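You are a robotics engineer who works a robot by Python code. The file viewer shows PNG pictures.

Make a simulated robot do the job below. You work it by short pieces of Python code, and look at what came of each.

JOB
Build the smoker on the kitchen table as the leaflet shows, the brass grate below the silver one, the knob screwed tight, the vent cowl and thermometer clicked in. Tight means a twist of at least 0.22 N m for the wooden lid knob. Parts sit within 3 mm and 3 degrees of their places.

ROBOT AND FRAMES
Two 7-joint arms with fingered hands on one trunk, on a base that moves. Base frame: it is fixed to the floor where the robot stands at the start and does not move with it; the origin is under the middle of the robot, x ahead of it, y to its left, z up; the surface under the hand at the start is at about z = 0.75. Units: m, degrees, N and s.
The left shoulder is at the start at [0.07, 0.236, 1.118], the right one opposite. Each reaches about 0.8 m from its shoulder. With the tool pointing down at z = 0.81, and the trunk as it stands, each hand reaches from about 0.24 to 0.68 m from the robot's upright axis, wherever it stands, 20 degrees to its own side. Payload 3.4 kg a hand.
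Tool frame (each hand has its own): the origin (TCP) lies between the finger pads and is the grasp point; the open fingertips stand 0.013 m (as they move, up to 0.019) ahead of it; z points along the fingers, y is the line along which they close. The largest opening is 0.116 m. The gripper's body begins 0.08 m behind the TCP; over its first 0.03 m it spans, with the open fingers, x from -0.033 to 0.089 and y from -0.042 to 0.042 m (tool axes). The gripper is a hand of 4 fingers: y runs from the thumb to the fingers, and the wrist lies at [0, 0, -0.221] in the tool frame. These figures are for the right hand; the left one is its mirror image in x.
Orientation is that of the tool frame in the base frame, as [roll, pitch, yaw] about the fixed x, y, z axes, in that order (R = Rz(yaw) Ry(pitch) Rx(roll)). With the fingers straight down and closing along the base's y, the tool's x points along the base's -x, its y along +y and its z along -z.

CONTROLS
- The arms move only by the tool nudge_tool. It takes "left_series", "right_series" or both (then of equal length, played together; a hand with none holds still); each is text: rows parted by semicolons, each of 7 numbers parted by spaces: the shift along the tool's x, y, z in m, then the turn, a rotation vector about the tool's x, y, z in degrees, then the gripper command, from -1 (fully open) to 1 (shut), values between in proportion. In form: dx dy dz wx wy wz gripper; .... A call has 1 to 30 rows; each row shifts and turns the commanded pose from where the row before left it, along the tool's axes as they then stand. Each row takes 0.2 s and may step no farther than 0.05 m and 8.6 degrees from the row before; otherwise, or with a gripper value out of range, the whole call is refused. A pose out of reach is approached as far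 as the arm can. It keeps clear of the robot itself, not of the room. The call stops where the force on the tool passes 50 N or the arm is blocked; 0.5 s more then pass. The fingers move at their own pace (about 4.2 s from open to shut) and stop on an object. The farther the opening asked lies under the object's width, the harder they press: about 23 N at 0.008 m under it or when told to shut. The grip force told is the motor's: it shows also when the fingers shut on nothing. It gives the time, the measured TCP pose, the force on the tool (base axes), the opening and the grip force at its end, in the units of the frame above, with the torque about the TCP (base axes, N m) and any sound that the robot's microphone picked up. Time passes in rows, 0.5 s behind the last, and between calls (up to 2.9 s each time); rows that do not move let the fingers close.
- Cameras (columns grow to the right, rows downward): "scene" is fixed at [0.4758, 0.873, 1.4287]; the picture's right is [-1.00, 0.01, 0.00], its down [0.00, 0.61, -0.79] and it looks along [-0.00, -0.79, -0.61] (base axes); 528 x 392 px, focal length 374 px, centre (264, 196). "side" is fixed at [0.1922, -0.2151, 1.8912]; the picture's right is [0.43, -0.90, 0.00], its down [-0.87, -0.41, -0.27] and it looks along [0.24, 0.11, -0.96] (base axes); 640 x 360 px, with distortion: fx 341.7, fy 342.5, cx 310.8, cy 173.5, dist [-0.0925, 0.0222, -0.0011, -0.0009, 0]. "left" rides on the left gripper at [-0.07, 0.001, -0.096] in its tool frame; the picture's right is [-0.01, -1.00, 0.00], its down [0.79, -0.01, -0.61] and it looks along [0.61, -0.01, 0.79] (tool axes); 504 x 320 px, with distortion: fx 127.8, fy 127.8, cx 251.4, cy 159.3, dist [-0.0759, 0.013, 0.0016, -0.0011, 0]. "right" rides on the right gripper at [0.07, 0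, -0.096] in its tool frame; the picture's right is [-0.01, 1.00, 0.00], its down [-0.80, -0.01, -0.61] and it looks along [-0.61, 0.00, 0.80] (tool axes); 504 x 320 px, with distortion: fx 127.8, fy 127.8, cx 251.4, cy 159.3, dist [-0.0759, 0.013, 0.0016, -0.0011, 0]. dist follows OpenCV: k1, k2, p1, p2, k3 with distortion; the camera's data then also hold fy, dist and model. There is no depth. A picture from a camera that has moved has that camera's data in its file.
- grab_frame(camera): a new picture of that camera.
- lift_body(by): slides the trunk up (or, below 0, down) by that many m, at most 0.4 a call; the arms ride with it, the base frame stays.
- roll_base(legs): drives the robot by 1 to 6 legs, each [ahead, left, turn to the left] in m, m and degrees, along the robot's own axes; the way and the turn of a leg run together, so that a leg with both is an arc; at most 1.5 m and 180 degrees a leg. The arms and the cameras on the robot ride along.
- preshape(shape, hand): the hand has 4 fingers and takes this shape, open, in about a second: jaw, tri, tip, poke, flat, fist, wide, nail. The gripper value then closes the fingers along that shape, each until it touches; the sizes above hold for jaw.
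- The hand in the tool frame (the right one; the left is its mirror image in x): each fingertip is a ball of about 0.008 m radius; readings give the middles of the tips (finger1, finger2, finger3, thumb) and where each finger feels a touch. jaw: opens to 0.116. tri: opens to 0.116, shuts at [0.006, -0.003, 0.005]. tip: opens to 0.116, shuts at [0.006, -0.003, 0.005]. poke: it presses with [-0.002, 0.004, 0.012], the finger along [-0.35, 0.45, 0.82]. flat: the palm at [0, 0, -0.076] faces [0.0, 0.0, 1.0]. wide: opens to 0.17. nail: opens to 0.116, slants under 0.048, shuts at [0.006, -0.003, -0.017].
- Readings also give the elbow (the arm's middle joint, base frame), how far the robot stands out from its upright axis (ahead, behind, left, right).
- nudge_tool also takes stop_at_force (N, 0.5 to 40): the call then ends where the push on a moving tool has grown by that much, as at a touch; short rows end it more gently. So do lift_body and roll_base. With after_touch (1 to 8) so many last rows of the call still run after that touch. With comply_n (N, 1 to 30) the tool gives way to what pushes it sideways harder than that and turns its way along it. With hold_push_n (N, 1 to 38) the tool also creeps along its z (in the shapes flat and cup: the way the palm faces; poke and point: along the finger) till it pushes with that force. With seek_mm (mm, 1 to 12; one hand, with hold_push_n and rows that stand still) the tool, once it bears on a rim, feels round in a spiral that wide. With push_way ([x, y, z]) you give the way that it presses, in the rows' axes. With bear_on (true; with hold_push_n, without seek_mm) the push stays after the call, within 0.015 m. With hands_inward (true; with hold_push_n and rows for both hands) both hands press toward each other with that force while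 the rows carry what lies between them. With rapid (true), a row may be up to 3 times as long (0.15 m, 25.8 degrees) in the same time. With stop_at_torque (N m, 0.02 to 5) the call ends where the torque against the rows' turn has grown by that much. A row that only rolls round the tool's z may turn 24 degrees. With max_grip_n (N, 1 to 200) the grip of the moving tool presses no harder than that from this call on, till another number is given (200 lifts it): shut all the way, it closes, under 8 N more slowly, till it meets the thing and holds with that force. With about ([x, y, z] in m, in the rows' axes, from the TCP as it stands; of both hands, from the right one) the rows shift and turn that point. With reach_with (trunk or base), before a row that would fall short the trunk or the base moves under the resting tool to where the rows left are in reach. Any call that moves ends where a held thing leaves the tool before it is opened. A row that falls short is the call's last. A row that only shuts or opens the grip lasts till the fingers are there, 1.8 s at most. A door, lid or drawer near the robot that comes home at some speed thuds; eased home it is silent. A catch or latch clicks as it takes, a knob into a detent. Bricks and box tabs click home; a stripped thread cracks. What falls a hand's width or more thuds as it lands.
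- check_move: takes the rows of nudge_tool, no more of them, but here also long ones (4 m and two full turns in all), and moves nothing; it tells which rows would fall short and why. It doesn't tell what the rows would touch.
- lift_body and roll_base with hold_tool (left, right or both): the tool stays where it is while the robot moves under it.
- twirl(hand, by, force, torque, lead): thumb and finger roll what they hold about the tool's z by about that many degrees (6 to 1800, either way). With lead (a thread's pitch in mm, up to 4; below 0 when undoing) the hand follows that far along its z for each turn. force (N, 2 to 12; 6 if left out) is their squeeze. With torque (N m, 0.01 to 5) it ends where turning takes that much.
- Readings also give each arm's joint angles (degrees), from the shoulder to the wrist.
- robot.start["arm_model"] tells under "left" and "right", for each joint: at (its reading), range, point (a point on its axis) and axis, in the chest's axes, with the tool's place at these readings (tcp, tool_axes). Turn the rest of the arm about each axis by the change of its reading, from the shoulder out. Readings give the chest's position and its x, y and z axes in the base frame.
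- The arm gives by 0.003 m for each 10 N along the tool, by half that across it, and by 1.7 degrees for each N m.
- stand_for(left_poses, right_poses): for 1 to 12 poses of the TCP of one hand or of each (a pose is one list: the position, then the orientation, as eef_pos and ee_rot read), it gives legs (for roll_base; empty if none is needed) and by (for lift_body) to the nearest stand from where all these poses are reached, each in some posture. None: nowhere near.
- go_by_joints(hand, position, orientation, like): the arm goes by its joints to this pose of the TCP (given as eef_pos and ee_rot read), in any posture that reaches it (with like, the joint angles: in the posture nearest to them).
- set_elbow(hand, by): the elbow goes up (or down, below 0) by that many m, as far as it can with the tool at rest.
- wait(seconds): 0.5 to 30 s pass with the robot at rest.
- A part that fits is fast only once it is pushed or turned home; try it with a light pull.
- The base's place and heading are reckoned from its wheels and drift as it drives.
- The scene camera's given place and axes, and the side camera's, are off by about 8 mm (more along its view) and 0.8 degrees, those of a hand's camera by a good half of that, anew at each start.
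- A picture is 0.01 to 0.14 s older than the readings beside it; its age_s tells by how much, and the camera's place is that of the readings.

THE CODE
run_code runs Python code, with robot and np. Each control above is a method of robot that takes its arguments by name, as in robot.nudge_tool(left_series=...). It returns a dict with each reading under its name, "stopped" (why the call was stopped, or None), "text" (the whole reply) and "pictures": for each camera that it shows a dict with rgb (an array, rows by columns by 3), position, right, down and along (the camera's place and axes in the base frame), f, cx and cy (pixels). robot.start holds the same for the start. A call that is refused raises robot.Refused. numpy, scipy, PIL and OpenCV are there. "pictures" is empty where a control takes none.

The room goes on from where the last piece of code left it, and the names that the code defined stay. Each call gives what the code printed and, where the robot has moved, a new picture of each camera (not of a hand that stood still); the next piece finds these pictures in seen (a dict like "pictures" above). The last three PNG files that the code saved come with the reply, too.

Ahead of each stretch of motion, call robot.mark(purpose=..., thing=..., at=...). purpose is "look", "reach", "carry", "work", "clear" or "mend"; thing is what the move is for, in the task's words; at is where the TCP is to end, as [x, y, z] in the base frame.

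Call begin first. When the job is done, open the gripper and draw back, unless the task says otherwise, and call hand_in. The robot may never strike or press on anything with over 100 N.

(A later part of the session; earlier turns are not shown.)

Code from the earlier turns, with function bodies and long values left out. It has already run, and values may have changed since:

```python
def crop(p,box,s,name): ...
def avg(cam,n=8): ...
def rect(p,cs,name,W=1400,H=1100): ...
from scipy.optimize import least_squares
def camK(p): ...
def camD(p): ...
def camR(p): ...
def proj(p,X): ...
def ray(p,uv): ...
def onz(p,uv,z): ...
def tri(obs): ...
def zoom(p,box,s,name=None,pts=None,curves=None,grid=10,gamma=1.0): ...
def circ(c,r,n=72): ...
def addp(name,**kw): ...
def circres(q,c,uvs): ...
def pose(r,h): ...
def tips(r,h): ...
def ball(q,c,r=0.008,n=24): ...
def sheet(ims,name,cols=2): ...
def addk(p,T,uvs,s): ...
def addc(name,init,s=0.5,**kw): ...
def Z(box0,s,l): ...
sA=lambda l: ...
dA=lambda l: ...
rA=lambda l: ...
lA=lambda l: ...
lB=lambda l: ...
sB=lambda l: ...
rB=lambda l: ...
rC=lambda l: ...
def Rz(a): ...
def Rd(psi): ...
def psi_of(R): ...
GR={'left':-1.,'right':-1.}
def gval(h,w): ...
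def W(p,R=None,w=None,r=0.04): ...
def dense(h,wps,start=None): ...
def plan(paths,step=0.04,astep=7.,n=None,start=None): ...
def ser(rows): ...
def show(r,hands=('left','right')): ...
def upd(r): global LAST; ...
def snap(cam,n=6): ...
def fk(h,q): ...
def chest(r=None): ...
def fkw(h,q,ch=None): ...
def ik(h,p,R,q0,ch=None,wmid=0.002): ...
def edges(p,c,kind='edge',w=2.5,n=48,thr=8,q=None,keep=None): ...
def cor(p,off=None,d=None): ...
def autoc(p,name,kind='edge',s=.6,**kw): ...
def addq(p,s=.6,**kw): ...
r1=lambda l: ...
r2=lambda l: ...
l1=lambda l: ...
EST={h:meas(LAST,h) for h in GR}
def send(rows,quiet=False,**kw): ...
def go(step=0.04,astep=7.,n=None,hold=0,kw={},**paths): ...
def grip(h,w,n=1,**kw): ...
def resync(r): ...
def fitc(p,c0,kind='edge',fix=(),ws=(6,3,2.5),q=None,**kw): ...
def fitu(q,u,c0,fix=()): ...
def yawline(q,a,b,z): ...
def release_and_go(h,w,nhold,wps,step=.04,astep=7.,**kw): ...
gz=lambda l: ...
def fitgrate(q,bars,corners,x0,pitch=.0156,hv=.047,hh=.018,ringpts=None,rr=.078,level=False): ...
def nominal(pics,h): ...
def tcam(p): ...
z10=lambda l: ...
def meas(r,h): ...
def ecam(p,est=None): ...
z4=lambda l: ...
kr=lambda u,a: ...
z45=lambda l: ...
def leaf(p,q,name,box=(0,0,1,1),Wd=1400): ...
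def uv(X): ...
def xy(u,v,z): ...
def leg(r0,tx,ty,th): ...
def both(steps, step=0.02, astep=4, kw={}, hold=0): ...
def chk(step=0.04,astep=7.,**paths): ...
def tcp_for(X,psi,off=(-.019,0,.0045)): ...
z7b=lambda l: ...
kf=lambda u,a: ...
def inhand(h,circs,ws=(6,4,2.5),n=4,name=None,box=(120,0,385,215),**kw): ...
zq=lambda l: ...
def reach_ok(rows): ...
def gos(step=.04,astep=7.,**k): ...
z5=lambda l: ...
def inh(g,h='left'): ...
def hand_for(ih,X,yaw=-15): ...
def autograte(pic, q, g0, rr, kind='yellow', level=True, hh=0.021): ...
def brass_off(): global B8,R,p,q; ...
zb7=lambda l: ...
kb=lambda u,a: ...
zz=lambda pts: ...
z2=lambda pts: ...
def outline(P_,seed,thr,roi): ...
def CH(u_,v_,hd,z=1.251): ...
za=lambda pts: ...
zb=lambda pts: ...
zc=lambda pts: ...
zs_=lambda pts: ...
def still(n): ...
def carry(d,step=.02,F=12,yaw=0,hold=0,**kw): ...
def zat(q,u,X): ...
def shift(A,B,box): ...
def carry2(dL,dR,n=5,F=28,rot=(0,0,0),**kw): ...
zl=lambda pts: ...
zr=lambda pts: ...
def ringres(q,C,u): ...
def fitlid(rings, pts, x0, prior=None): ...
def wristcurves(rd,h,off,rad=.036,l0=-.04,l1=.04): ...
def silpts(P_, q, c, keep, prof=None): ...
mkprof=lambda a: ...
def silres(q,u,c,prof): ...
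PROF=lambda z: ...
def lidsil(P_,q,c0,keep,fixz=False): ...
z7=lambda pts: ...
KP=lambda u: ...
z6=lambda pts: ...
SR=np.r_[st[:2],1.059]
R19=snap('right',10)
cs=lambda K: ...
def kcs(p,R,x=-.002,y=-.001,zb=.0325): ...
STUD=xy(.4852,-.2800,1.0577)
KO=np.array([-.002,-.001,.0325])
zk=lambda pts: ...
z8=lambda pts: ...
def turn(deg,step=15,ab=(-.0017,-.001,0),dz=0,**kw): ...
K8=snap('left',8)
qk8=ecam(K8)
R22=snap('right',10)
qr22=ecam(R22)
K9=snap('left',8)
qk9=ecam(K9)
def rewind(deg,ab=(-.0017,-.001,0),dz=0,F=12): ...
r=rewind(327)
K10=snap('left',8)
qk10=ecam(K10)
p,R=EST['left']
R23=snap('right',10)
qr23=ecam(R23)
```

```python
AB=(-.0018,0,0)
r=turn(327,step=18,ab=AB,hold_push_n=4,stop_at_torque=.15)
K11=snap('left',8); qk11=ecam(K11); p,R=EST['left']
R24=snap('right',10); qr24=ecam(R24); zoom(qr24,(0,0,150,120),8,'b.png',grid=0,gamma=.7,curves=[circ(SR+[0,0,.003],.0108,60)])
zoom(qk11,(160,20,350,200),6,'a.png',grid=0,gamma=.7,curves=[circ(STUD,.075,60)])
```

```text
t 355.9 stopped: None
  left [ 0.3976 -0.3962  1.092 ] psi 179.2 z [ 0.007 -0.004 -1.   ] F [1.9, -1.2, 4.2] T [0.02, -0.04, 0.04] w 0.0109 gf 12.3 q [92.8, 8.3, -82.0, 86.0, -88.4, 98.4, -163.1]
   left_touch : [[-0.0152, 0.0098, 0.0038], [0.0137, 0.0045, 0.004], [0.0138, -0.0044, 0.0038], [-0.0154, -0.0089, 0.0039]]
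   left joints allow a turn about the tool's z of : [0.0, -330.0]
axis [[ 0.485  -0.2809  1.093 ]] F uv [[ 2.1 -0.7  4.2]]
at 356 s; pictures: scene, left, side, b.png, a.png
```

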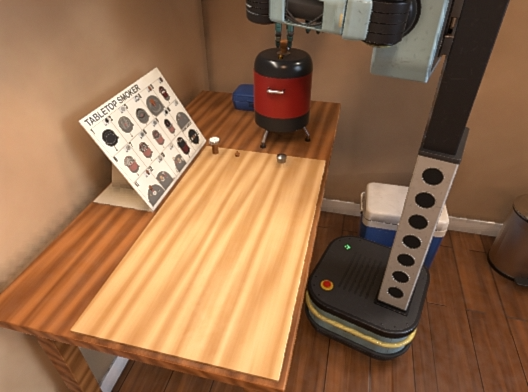

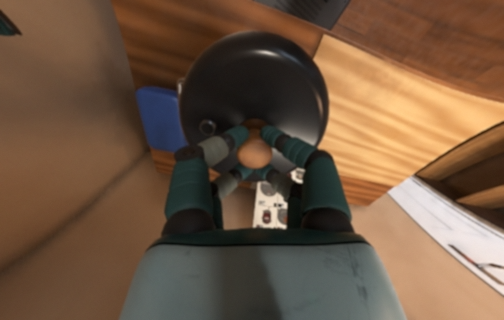

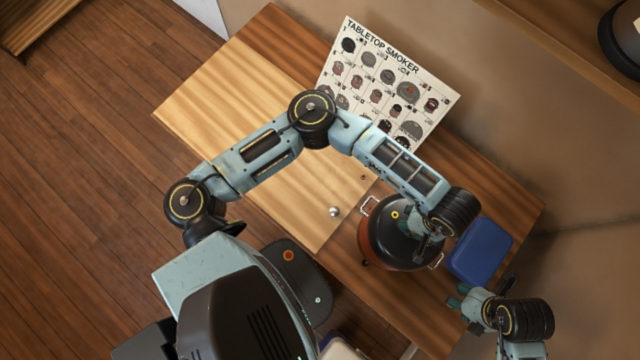

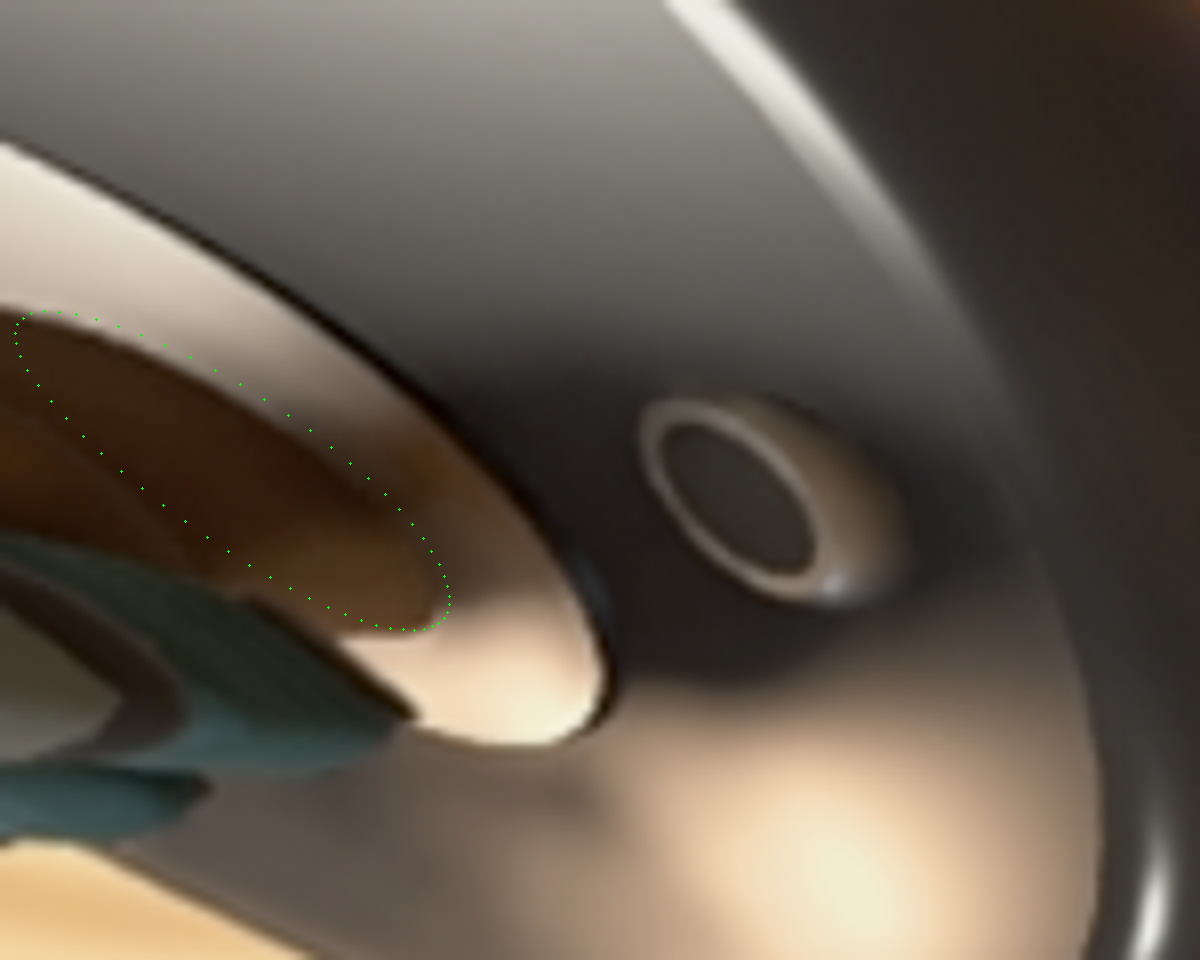

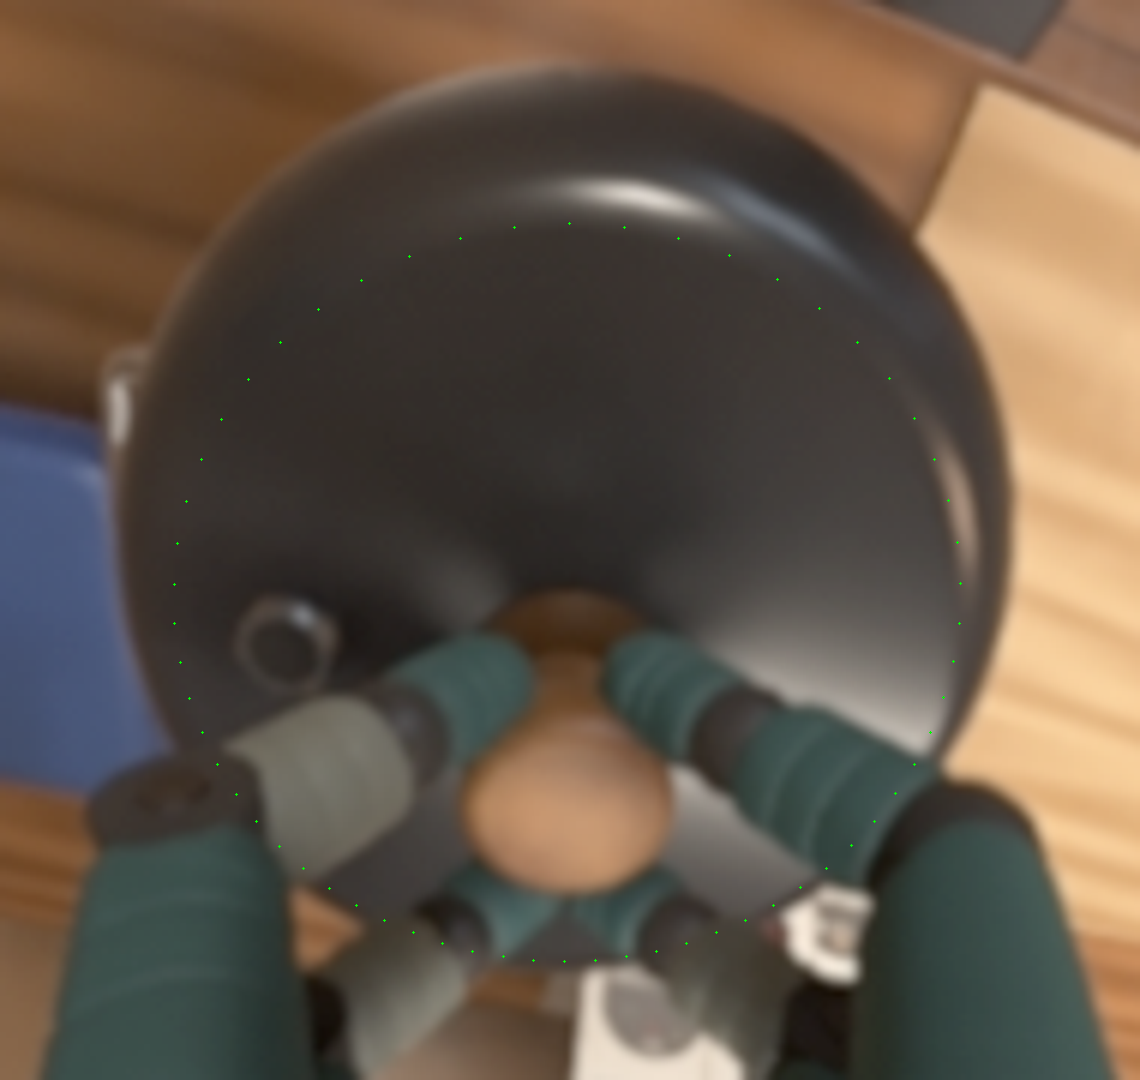

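```python
r=grip('left',.028,1)
assert r['left_grip_width']>.022
r=rewind(327,ab=AB)
assert not r['stopped'] and all(t is not None for t in r['left_touch'])
t=np.array(r['left_touch']); s=least_squares(lambda c:np.linalg.norm(t[:,:2]-c[:2],axis=1)-c[2],[0,0,.0166]); print('knob in hand',s.x)
AB=(float(s.x[0]+AB[0])/2,float(np.array(r['left_fingertips'])[:,1].mean()),0)
r=turn(327,step=12,ab=AB,hold_push_n=7,stop_at_torque=.12)
K12=snap('left',8); qk12=ecam(K12); p,R=EST['left']
R25=snap('right',10); qr25=ecam(R25); zoom(qr25,(0,0,150,120),8,'b.png',grid=0,gamma=.7,curves=[circ(SR+[0,0,.003],.0108,60)])
zoom(qk12,(160,20,350,200),6,'a.png',grid=0,gamma=.7,curves=[circ(STUD,.075,60)])
```

```text
miss mm left [ 0.4 -0.4 -0.1]
t 357.6 stopped: None
  left [ 0.3979 -0.3966  1.0918] psi 179.3 z [ 0.007 -0.004 -1.   ] F [-0.2, 0.4, 0.6] T [0.0, 0.01, -0.02] w 0.0279 gf 0.0 q [92.8, 8.3, -82.0, 85.8, -88.4, 98.3, -163.1]
   left_mean force : [0.8, -0.13, 0.38]
   right_mean force : [-0.12, 0.07, -0.04]
   left joints allow a turn about the tool's z of : [0.0, -330.0]
t 362.9 stopped: None
  left [ 0.3964 -0.3954  1.0916] psi 146.0 z [-0.004  0.001 -1.   ] F [0.9, 0.2, 0.3] T [0.01, 0.0, 0.01] w 0.0123 gf 8.8 q [97.0, 8.5, -87.0, 85.3, -83.5, 94.5, 163.2]
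   left_mean force : [0.01, 0.2, 0.24]
   left_touch : [[-0.0155, 0.0115, 0.0045], [0.0139, 0.0052, 0.0036], [0.0136, -0.0052, 0.0032], [-0.0144, -0.0104, 0.0051]]
   right_mean force : [0.07, 0.01, 0.19]
   left joints allow a turn about the tool's z of : [330.0, -10.0]
[[-0.0197, 0.016, 0.0045], [0.0189, 0.008, 0.0034], [0.0188, -0.007, 0.0033], [-0.0193, -0.0135, 0.004]]
axis [[ 0.4838 -0.2797  1.091 ]] F uv [[0.8 0.4 0.3]]
knob in hand [-0.0022  0.0011  0.0168]
t 369.2 stopped: None
  left [ 0.3962 -0.3966  1.0899] psi 179.4 z [ 0.007 -0.005 -1.   ] F [1.8, 0.6, 6.7] T [0.07, -0.02, 0.04] w 0.0118 gf 11.4 q [92.8, 8.4, -82.5, 86.1, -88.4, 97.9, -162.8]
   left_touch : [[-0.0154, 0.0104, 0.0046], [0.0142, 0.0047, 0.0038], [0.014, -0.0039, 0.0032], [-0.0153, -0.01, 0.0038]]
   left joints allow a turn about the tool's z of : [0.0, -330.0]
axis [[ 0.4837 -0.2822  1.09  ]] F uv [[1.6 1.  6.7]]
at 369 s; pictures: scene, side, b.png, a.png
```

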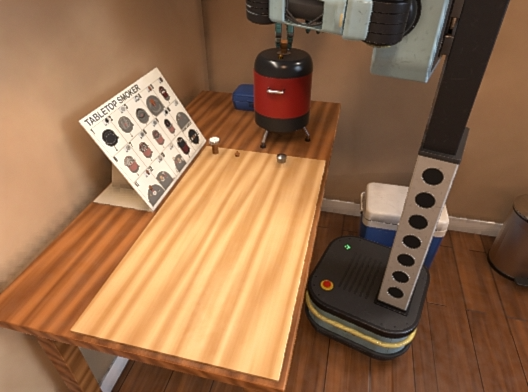

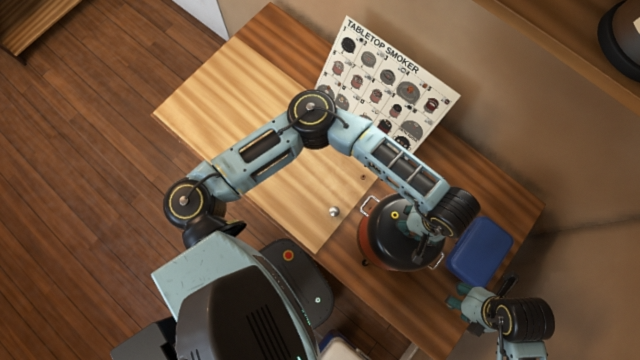

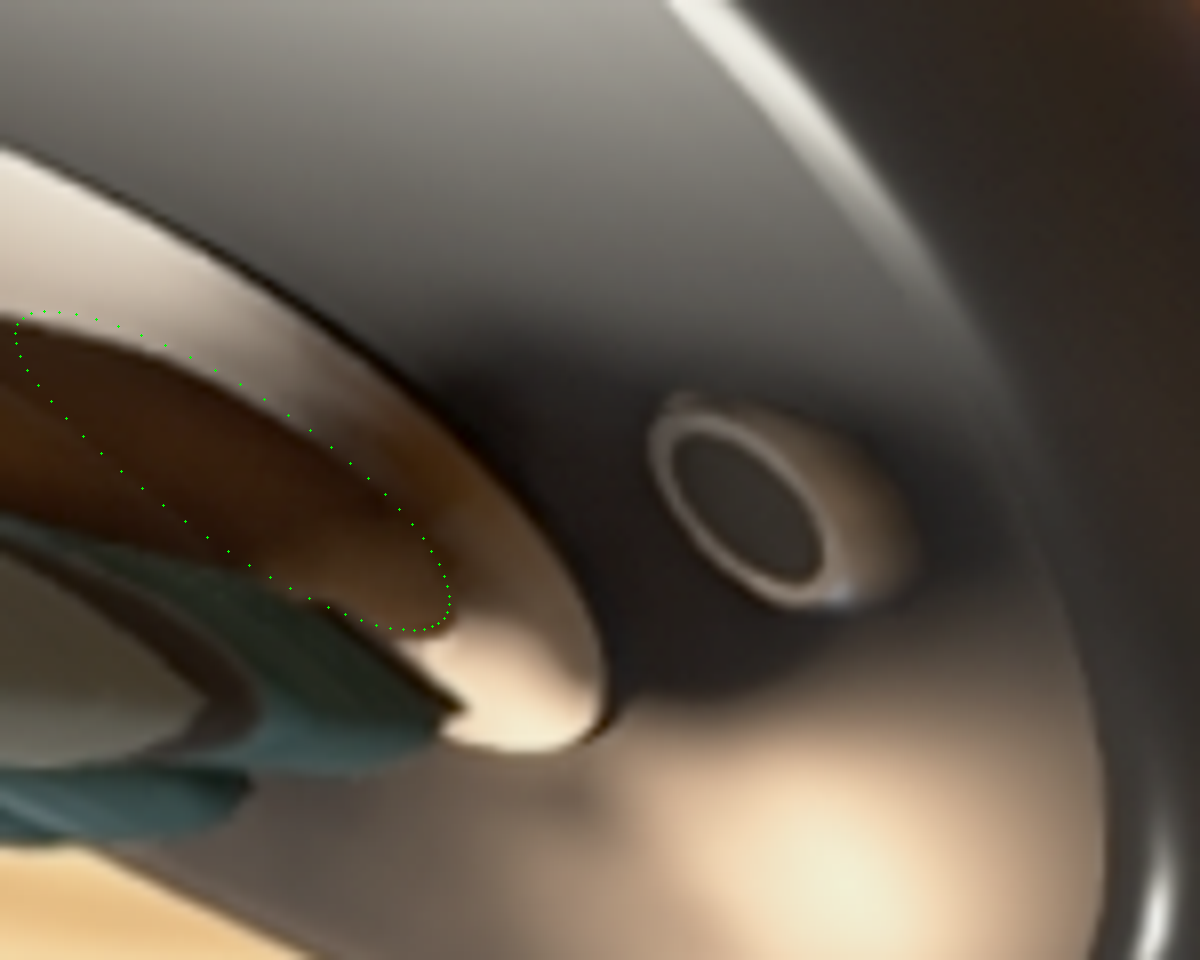

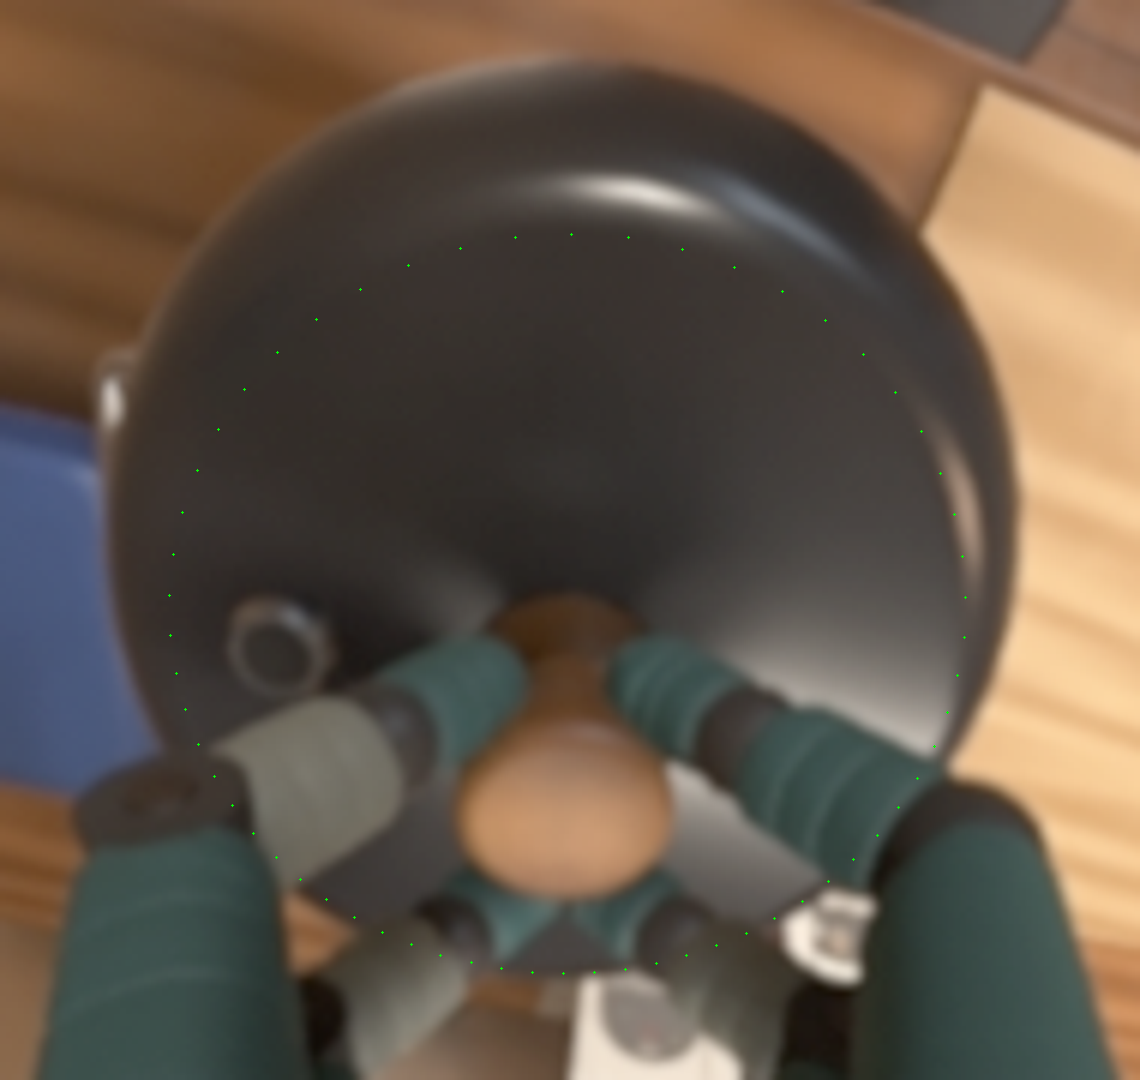

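```python
def ventpos(P_):
    q=ecam(P_); c,u,m=fitc(P_,[*xy(.485,-.335,1.067),.0072],fix=(2,),q=q,ws=(2.5,1.5,1.2),thr=2); print('vent (right cam)',uv(c[:3]),c[3].round(4),round(m,2),len(u)); return c
for P_ in(R19,R23,R24,R25): ventpos(P_)
g=gval('left',.028)
r=send({'left':np.array([[0,0,-.002,0,0,0,1],[0,0,0,0,0,0,g]])})
assert r['left_grip_width']>.022
AB=(-.0018,0,0)
r=rewind(327,ab=AB,dz=-.0012,F=13)
assert not r['stopped'] and all(t is not None for t in r['left_touch'])
t=np.array(r['left_touch']); s=least_squares(lambda c:np.linalg.norm(t[:,:2]-c[:2],axis=1)-c[2],[0,0,.0166]); print('knob in hand',s.x)
AB=(float(s.x[0]+AB[0])/2,float(np.array(r['left_fingertips'])[:,1].mean()),0)
r=turn(300,step=10,ab=AB,hold_push_n=7,stop_at_torque=.12)
K13=snap('left',8); qk13=ecam(K13); p,R=EST['left']
R26=snap('right',10); qr26=ecam(R26); zoom(qr26,(0,0,150,120),8,'b.png',grid=0,gamma=.7,curves=[circ(SR+[0,0,.003],.0108,60)]); ventpos(R26)
zoom(qk13,(160,20,350,200),6,'a.png',grid=0,gamma=.7,curves=[circ(STUD,.075,60)])
```

```text
vent (right cam) [[ 0.4862 -0.335   1.067 ]] 0.007 0.32 42
vent (right cam) [[ 0.4839 -0.3326  1.067 ]] 0.0071 0.17 42
vent (right cam) [[ 0.4842 -0.3329  1.067 ]] 0.0071 0.19 41
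vent (right cam) [[ 0.484  -0.3333  1.067 ]] 0.007 0.28 44
  miss mm left [-0.2  1.2 -2.3]
t 370.8 stopped: None
  left [ 0.3959 -0.395   1.089 ] psi 179.3 z [ 0.005 -0.005 -1.   ] F [-0.4, -0.1, 0.2] T [0.0, 0.01, -0.01] w 0.0288 gf 0.1 q [92.7, 8.7, -82.5, 86.4, -88.3, 97.8, -162.8]
   left joints allow a turn about the tool's z of : [0.0, -330.0]
t 376.0 stopped: None
  left [ 0.3971 -0.3958  1.0909] psi 146.2 z [-0.001  0.001 -1.   ] F [1.0, -0.5, -0.5] T [0.01, 0.05, -0.01] w 0.0099 gf 9.0 q [97.5, 8.6, -87.5, 85.4, -83.0, 94.1, 163.3]
   left_mean force : [-0.14, 0.01, 0.22]
   left_touch : [[-0.0147, 0.0116, 0.005], [0.0142, 0.0052, 0.0044], [0.0134, -0.0024, 0.0028], [-0.0144, -0.0095, 0.005]]
   right_mean force : [0.14, 0.13, 0.06]
   left joints allow a turn about the tool's z of : [330.0, -10.0]
[[-0.019, 0.0158, 0.0049], [0.0185, 0.0083, 0.0032], [0.0192, -0.0065, 0.0023], [-0.0201, -0.0134, 0.0043]]
axis [[ 0.4844 -0.2802  1.0914]] F uv [[ 1.1 -0.2 -0.5]]
knob in hand [-0.0021  0.0014  0.0163]
t 382.7 stopped: None
  left [ 0.3971 -0.3938  1.089 ] psi -153.5 z [ 0.008 -0.    -1.   ] F [0.8, 1.2, 6.5] T [-0.01, 0.0, 0.02] w 0.01 gf 13.0 q [93.0, 8.6, -82.8, 86.3, -88.0, 97.9, -135.5]
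   left_touch : [[-0.0153, 0.0123, 0.0047], [0.0145, 0.0043, 0.0039], [0.0149, -0.0027, 0.004], [-0.0147, -0.0096, 0.004]]
   left joints allow a turn about the tool's z of : [30.0, -310.0]
axis [[ 0.4841 -0.2799  1.0894]] F uv [[0.5 1.4 6.5]]
vent (right cam) [[ 0.4843 -0.3333  1.067 ]] 0.007 0.36 45
at 383 s; pictures: scene, left, side, b.png, a.png
```

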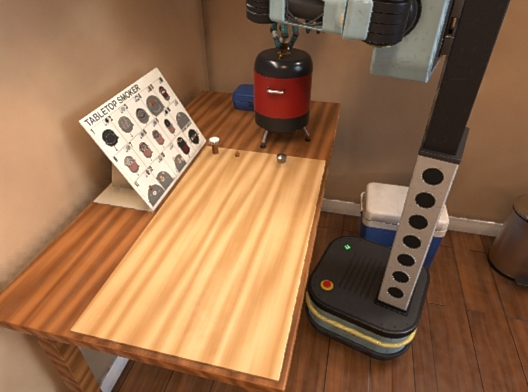

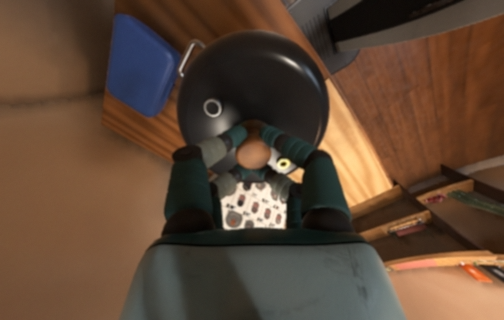

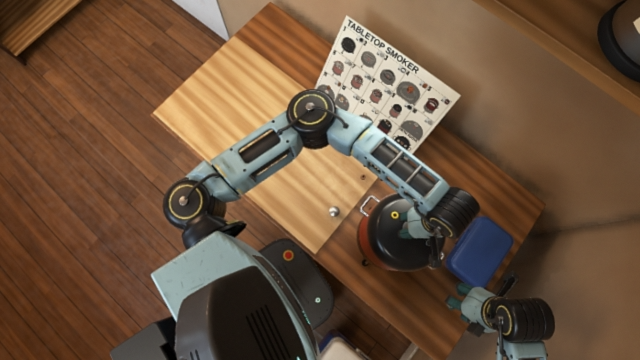

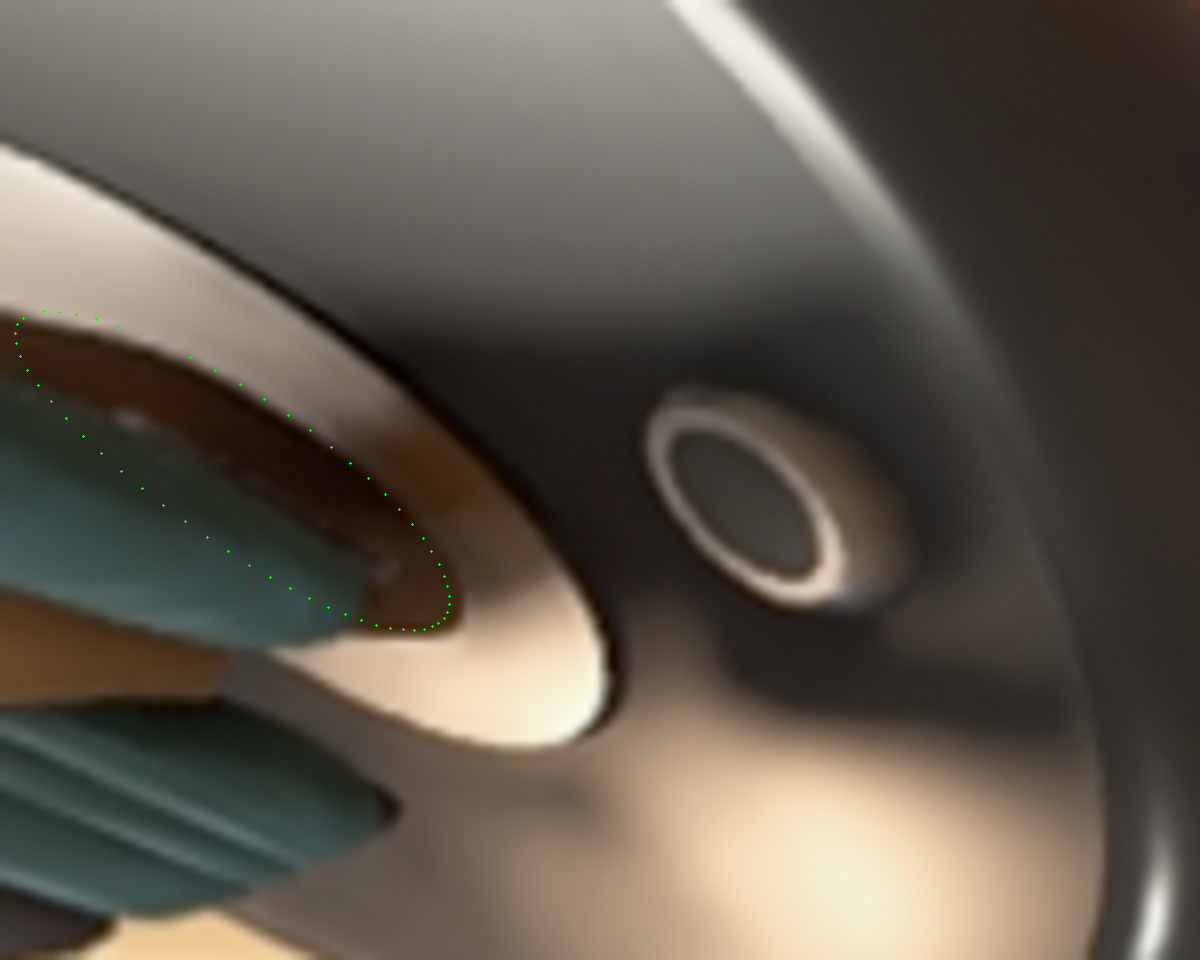

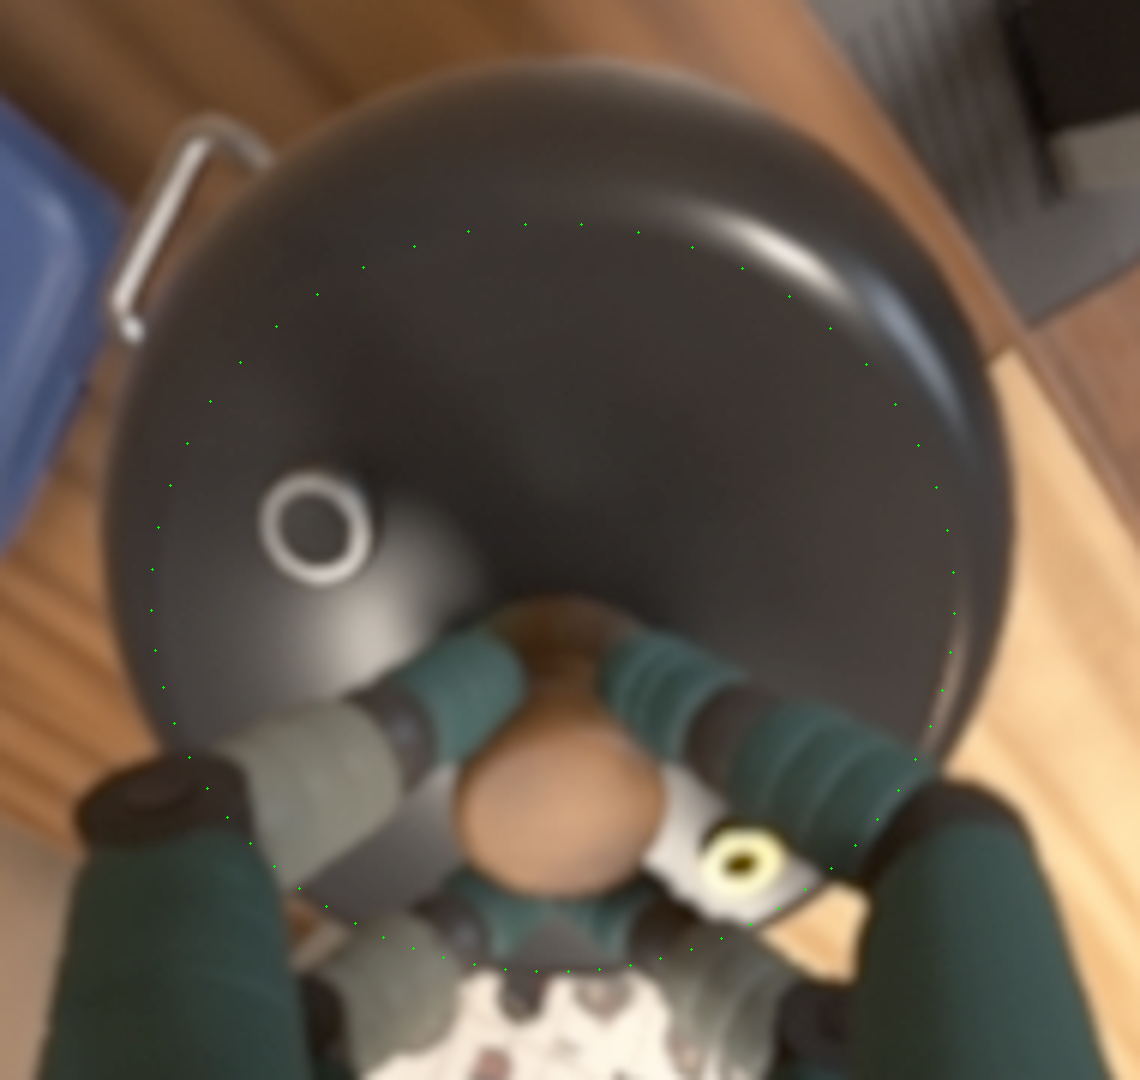

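```python
g=gval('left',.028)
r=send({'left':np.array([[0,0,-.0022,0,0,0,1],[0,0,0,0,0,0,g]])})
assert r['left_grip_width']>.022
AB=(-.0018,0.0003,0)
r=rewind(299,ab=AB,dz=-.0028,F=13)
assert not r['stopped'] and all(t is not None for t in r['left_touch'])
t=np.array(r['left_touch']); s=least_squares(lambda c:np.linalg.norm(t[:,:2]-c[:2],axis=1)-c[2],[0,0,.0166]); print('knob in hand',s.x)
AB=(float(s.x[0]+AB[0])/2,float(np.array(r['left_fingertips'])[:,1].mean()),0)
r=turn(324,step=11,ab=AB,hold_push_n=7,stop_at_torque=.12)
K14=snap('left',8); qk14=ecam(K14); p,R=EST['left']
R27=snap('right',10); qr27=ecam(R27); zoom(qr27,(0,0,150,120),8,'b.png',grid=0,gamma=.7,curves=[circ(SR+[0,0,.003],.0108,60)]); ventpos(R27)
zoom(qk14,(160,20,350,200),6,'a.png',grid=0,gamma=.7,curves=[circ(STUD,.075,60)])
```

```text
miss mm left [-0.8 -1.7 -1.9]
t 384.3 stopped: None
  left [ 0.3952 -0.3947  1.0893] psi -153.5 z [ 0.006 -0.001 -1.   ] F [1.0, 0.1, 0.0] T [0.0, 0.0, 0.0] w 0.0306 gf 0.1 q [93.0, 8.6, -82.8, 86.4, -88.0, 97.8, -135.4]
   left joints allow a turn about the tool's z of : [30.0, -310.0]
t 389.3 stopped: None
  left [ 0.3963 -0.3965  1.0911] psi 145.0 z [-0.001  0.001 -1.   ] F [-1.7, -0.1, -0.9] T [0.0, 0.06, -0.01] w 0.009 gf 8.8 q [97.6, 8.6, -87.5, 85.5, -82.8, 94.1, 162.3]
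   left_mean force : [-0.3, -0.1, 0.37]
   left_touch : [[-0.015, 0.0097, 0.005], [0.0146, 0.0071, 0.0034], [0.014, -0.0068, 0.0039], [-0.0151, -0.0091, 0.0049]]
   right_mean force : [0.11, -0.06, 0.02]
   left joints allow a turn about the tool's z of : [330.0, -10.0]
[[-0.0182, 0.0132, 0.0055], [0.0197, 0.0093, 0.0038], [0.0193, -0.0097, 0.0034], [-0.0188, -0.0119, 0.005]]
axis [[ 0.4835 -0.2803  1.0913]] F uv [[-1.6 -0.5 -0.9]]
knob in hand [-0.0011  0.0004  0.0169]
t 394.1 stopped: stopped in row 21 (left hand): the torque grew by the amount asked; the commanded pose is now the measured one
  left [ 0.3953 -0.3948  1.0896] psi -67.6 z [ 0.006 -0.005 -1.   ] F [0.0, 1.6, 0.1] T [-0.05, -0.06, -0.13] w 0.0092 gf 13.7 q [93.9, 8.8, -83.6, 87.0, -87.2, 96.9, -49.2]
   left_touch : [[-0.0146, 0.0087, 0.0052], [0.0138, 0.0043, 0.0026], [0.0146, -0.005, 0.0027], [-0.0156, -0.0071, 0.0041]]
   left joints allow a turn about the tool's z of : [120.0, -220.0]
   stopped in row 21 (left hand) : the torque grew by the amount asked; the commanded pose is now the measured one
axis [[ 0.4852 -0.2794  1.0903]] F uv [[-0.4  1.5  0.1]]
vent (right cam) [[ 0.4839 -0.3331  1.067 ]] 0.0071 0.3 44
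at 394 s; pictures: scene, left, side, b.png, a.png
```

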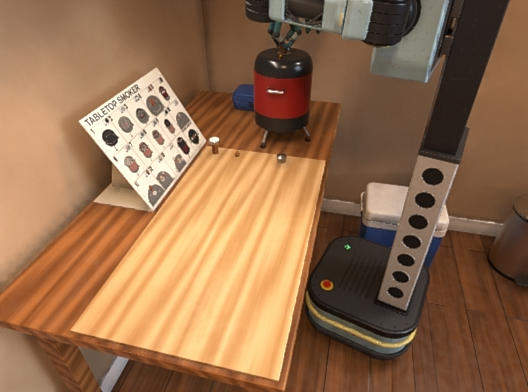

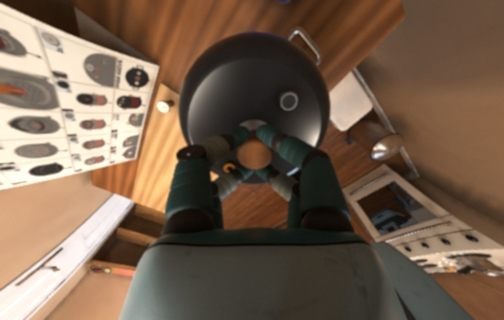

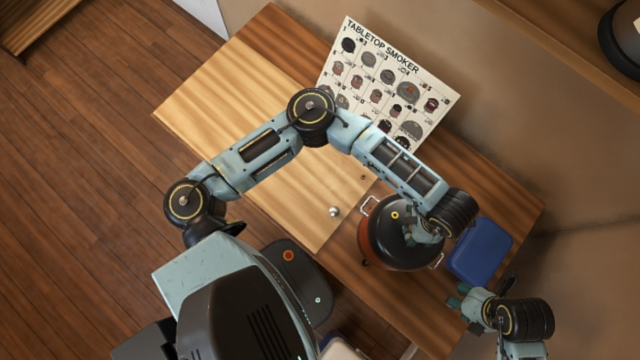

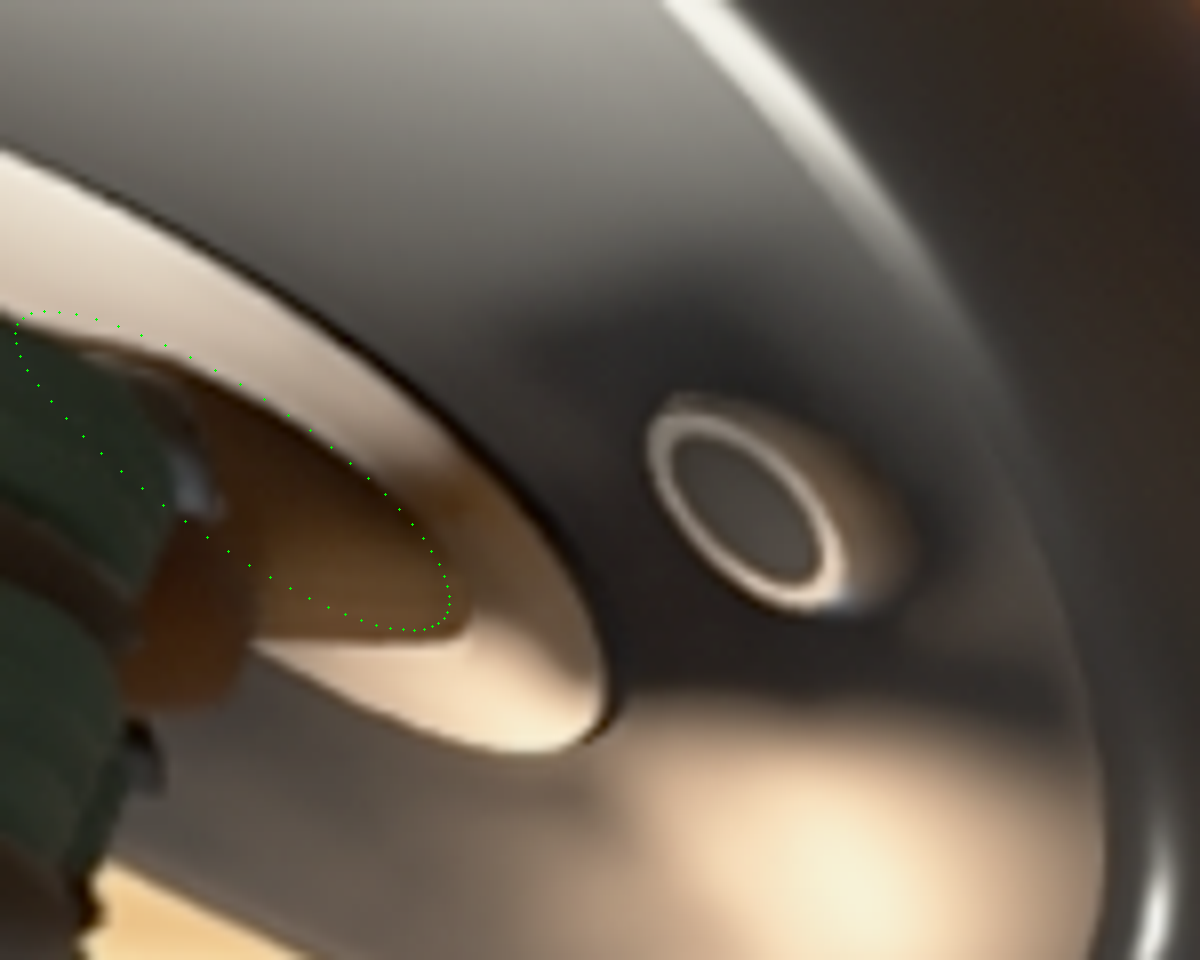

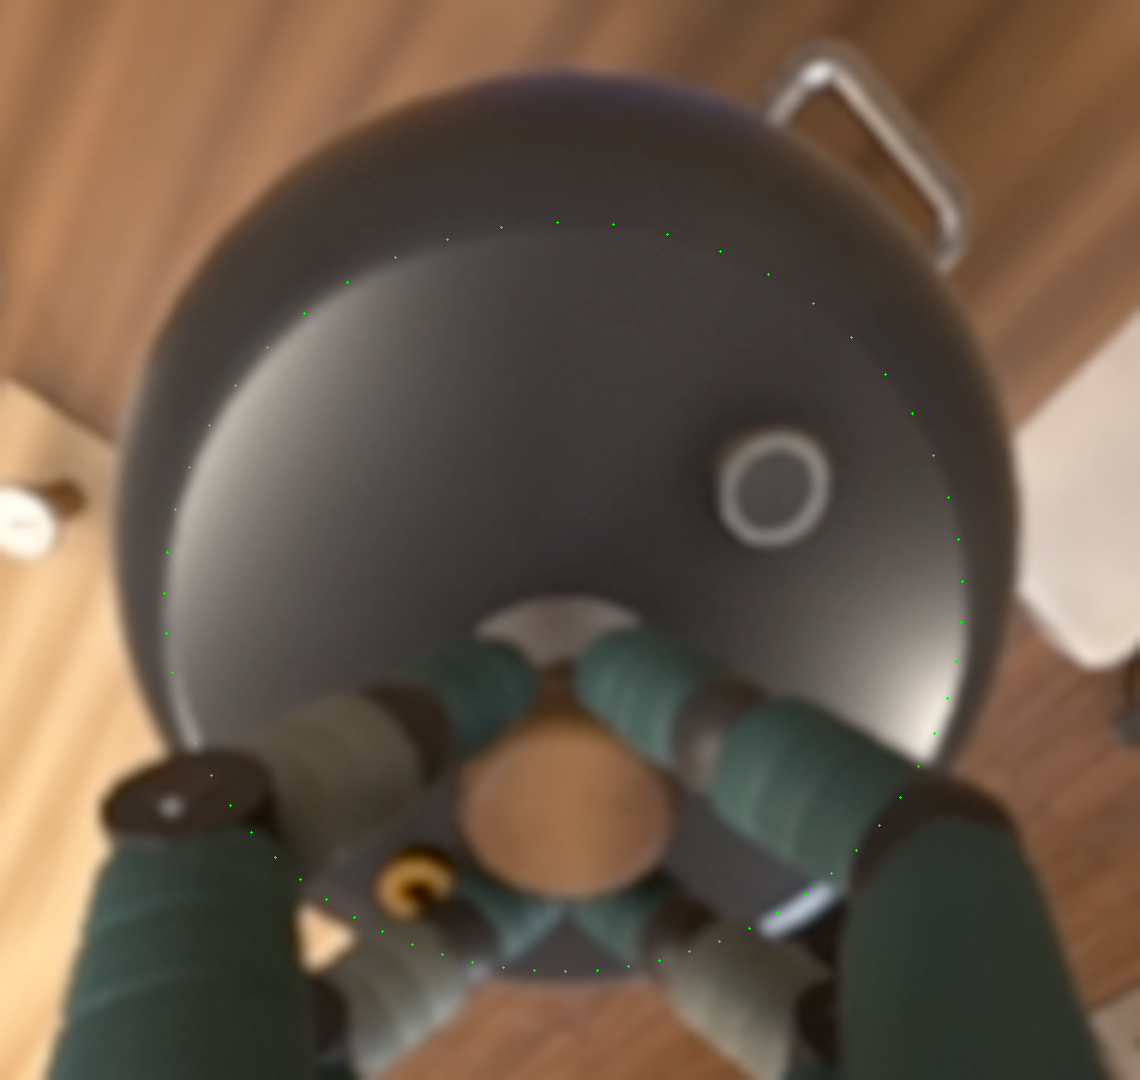

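```python
AB=(-.0012,.0004,0)
def tighten(deg,F=8,pre=0):
    n=max(2,int(np.ceil(deg/1.5))); rows=[[0,0,0,0,0,0,1]]*pre+[[0,0,0,0,0,deg/n,1]]*n
    r=upd(robot.nudge_tool(left_series=ser(np.array(rows,float)),about=list(AB),hold_push_n=F)); EST['left']=meas(r,'left')
    print('psi %.1f'%psi_of(EST['left'][1]),'T',r['left_ft_torque'],'F',r['left_ft_force'],r['stopped'],r['left_fingertips'],r['left_finger_force'],{k:v for k,v in r.items() if 'sound' in k or 'heard' in k}); return r
r=tighten(4.5,pre=3)
for i in range(4):
    if r['left_ft_torque'][2]>=.27 or r['stopped']: break
    r=tighten(3)
R28=snap('right',10); qr28=ecam(R28); zoom(qr28,(0,0,150,120),8,'b.png',grid=0,gamma=.7,curves=[circ(SR+[0,0,.003],.0108,60)]); ventpos(R28)
K15=snap('left',8); qk15=ecam(K15); zoom(qk15,(160,20,350,200),6,'a.png',grid=0,gamma=.7,curves=[circ(STUD,.075,60)])
print(r['text'][-900:])
```

```text
psi -71.1 T [-0.08, -0.03, 0.19] F [-1.1, 2.5, 6.5] None [[-0.0198, 0.0117, 0.0046], [0.0192, 0.0049, 0.0021], [0.0189, -0.0078, 0.0018], [-0.0207, -0.0095, 0.003]] 13.2 {}
psi -74.0 T [-0.06, -0.03, 0.25] F [0.1, 0.6, 8.0] None [[-0.0198, 0.0117, 0.0046], [0.0192, 0.0049, 0.0021], [0.0189, -0.0078, 0.0018], [-0.0204, -0.0086, 0.0032]] 13.2 {}
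psi -76.8 T [-0.07, -0.04, 0.29] F [0.6, 0.5, 7.9] None [[-0.0193, 0.0127, 0.0049], [0.0192, 0.0049, 0.0021], [0.0189, -0.0078, 0.0018], [-0.0204, -0.0086, 0.0032]] 12.6 {}
vent (right cam) [[ 0.484  -0.3337  1.067 ]] 0.007 0.23 43
172, -0.0069, 0.0025]]
left_joint angles: [93.6, 8.8, -83.6, 86.7, -87.4, 96.8, -58.6]
left_elbow: [0.4592, -0.096, 1.2725]
right_eef_pos: [0.2806, -0.5552, 1.0997]
right_ee_rot: [-179.9, 0.0, -15.0]
right_ft_force: [-0.1, -0.1, -0.6]
right_ft_torque: [0.03, 0.0, -0.03]
right_grip_width: 0.0187
right_finger_force: 0.0
right_shape: jaw
right_fingertips: [[0.0184, 0.0172, 0.0052], [-0.0187, 0.0176, 0.0045], [-0.0185, -0.0186, 0.0052], [0.0198, -0.0185, 0.0051]]
right_joint angles: [81.2, 60.7, -67.0, 116.5, -87.1, 105.4, -49.6]
right_elbow: [0.0012, -0.6526, 1.2369]
left joints allow a turn about the tool's z of: [110.0, -230.0]
trunk travel left (down, up): [-0.758, 0.182]
robot x, y, heading: [0.0354, -0.1429, -29.9]
stands out: [0.514, 0.263, 0.308, 0.534]
chest position: [0.0372, -0.1418, 1.2511]
chest axes: [[0.8665, -0.4991, -0.0021], [0.4991, 0.8665, 0.0006], [0.0015, -0.0016, 1.0]]
at 398 s; pictures: scene, left, side, b.png, a.png
```

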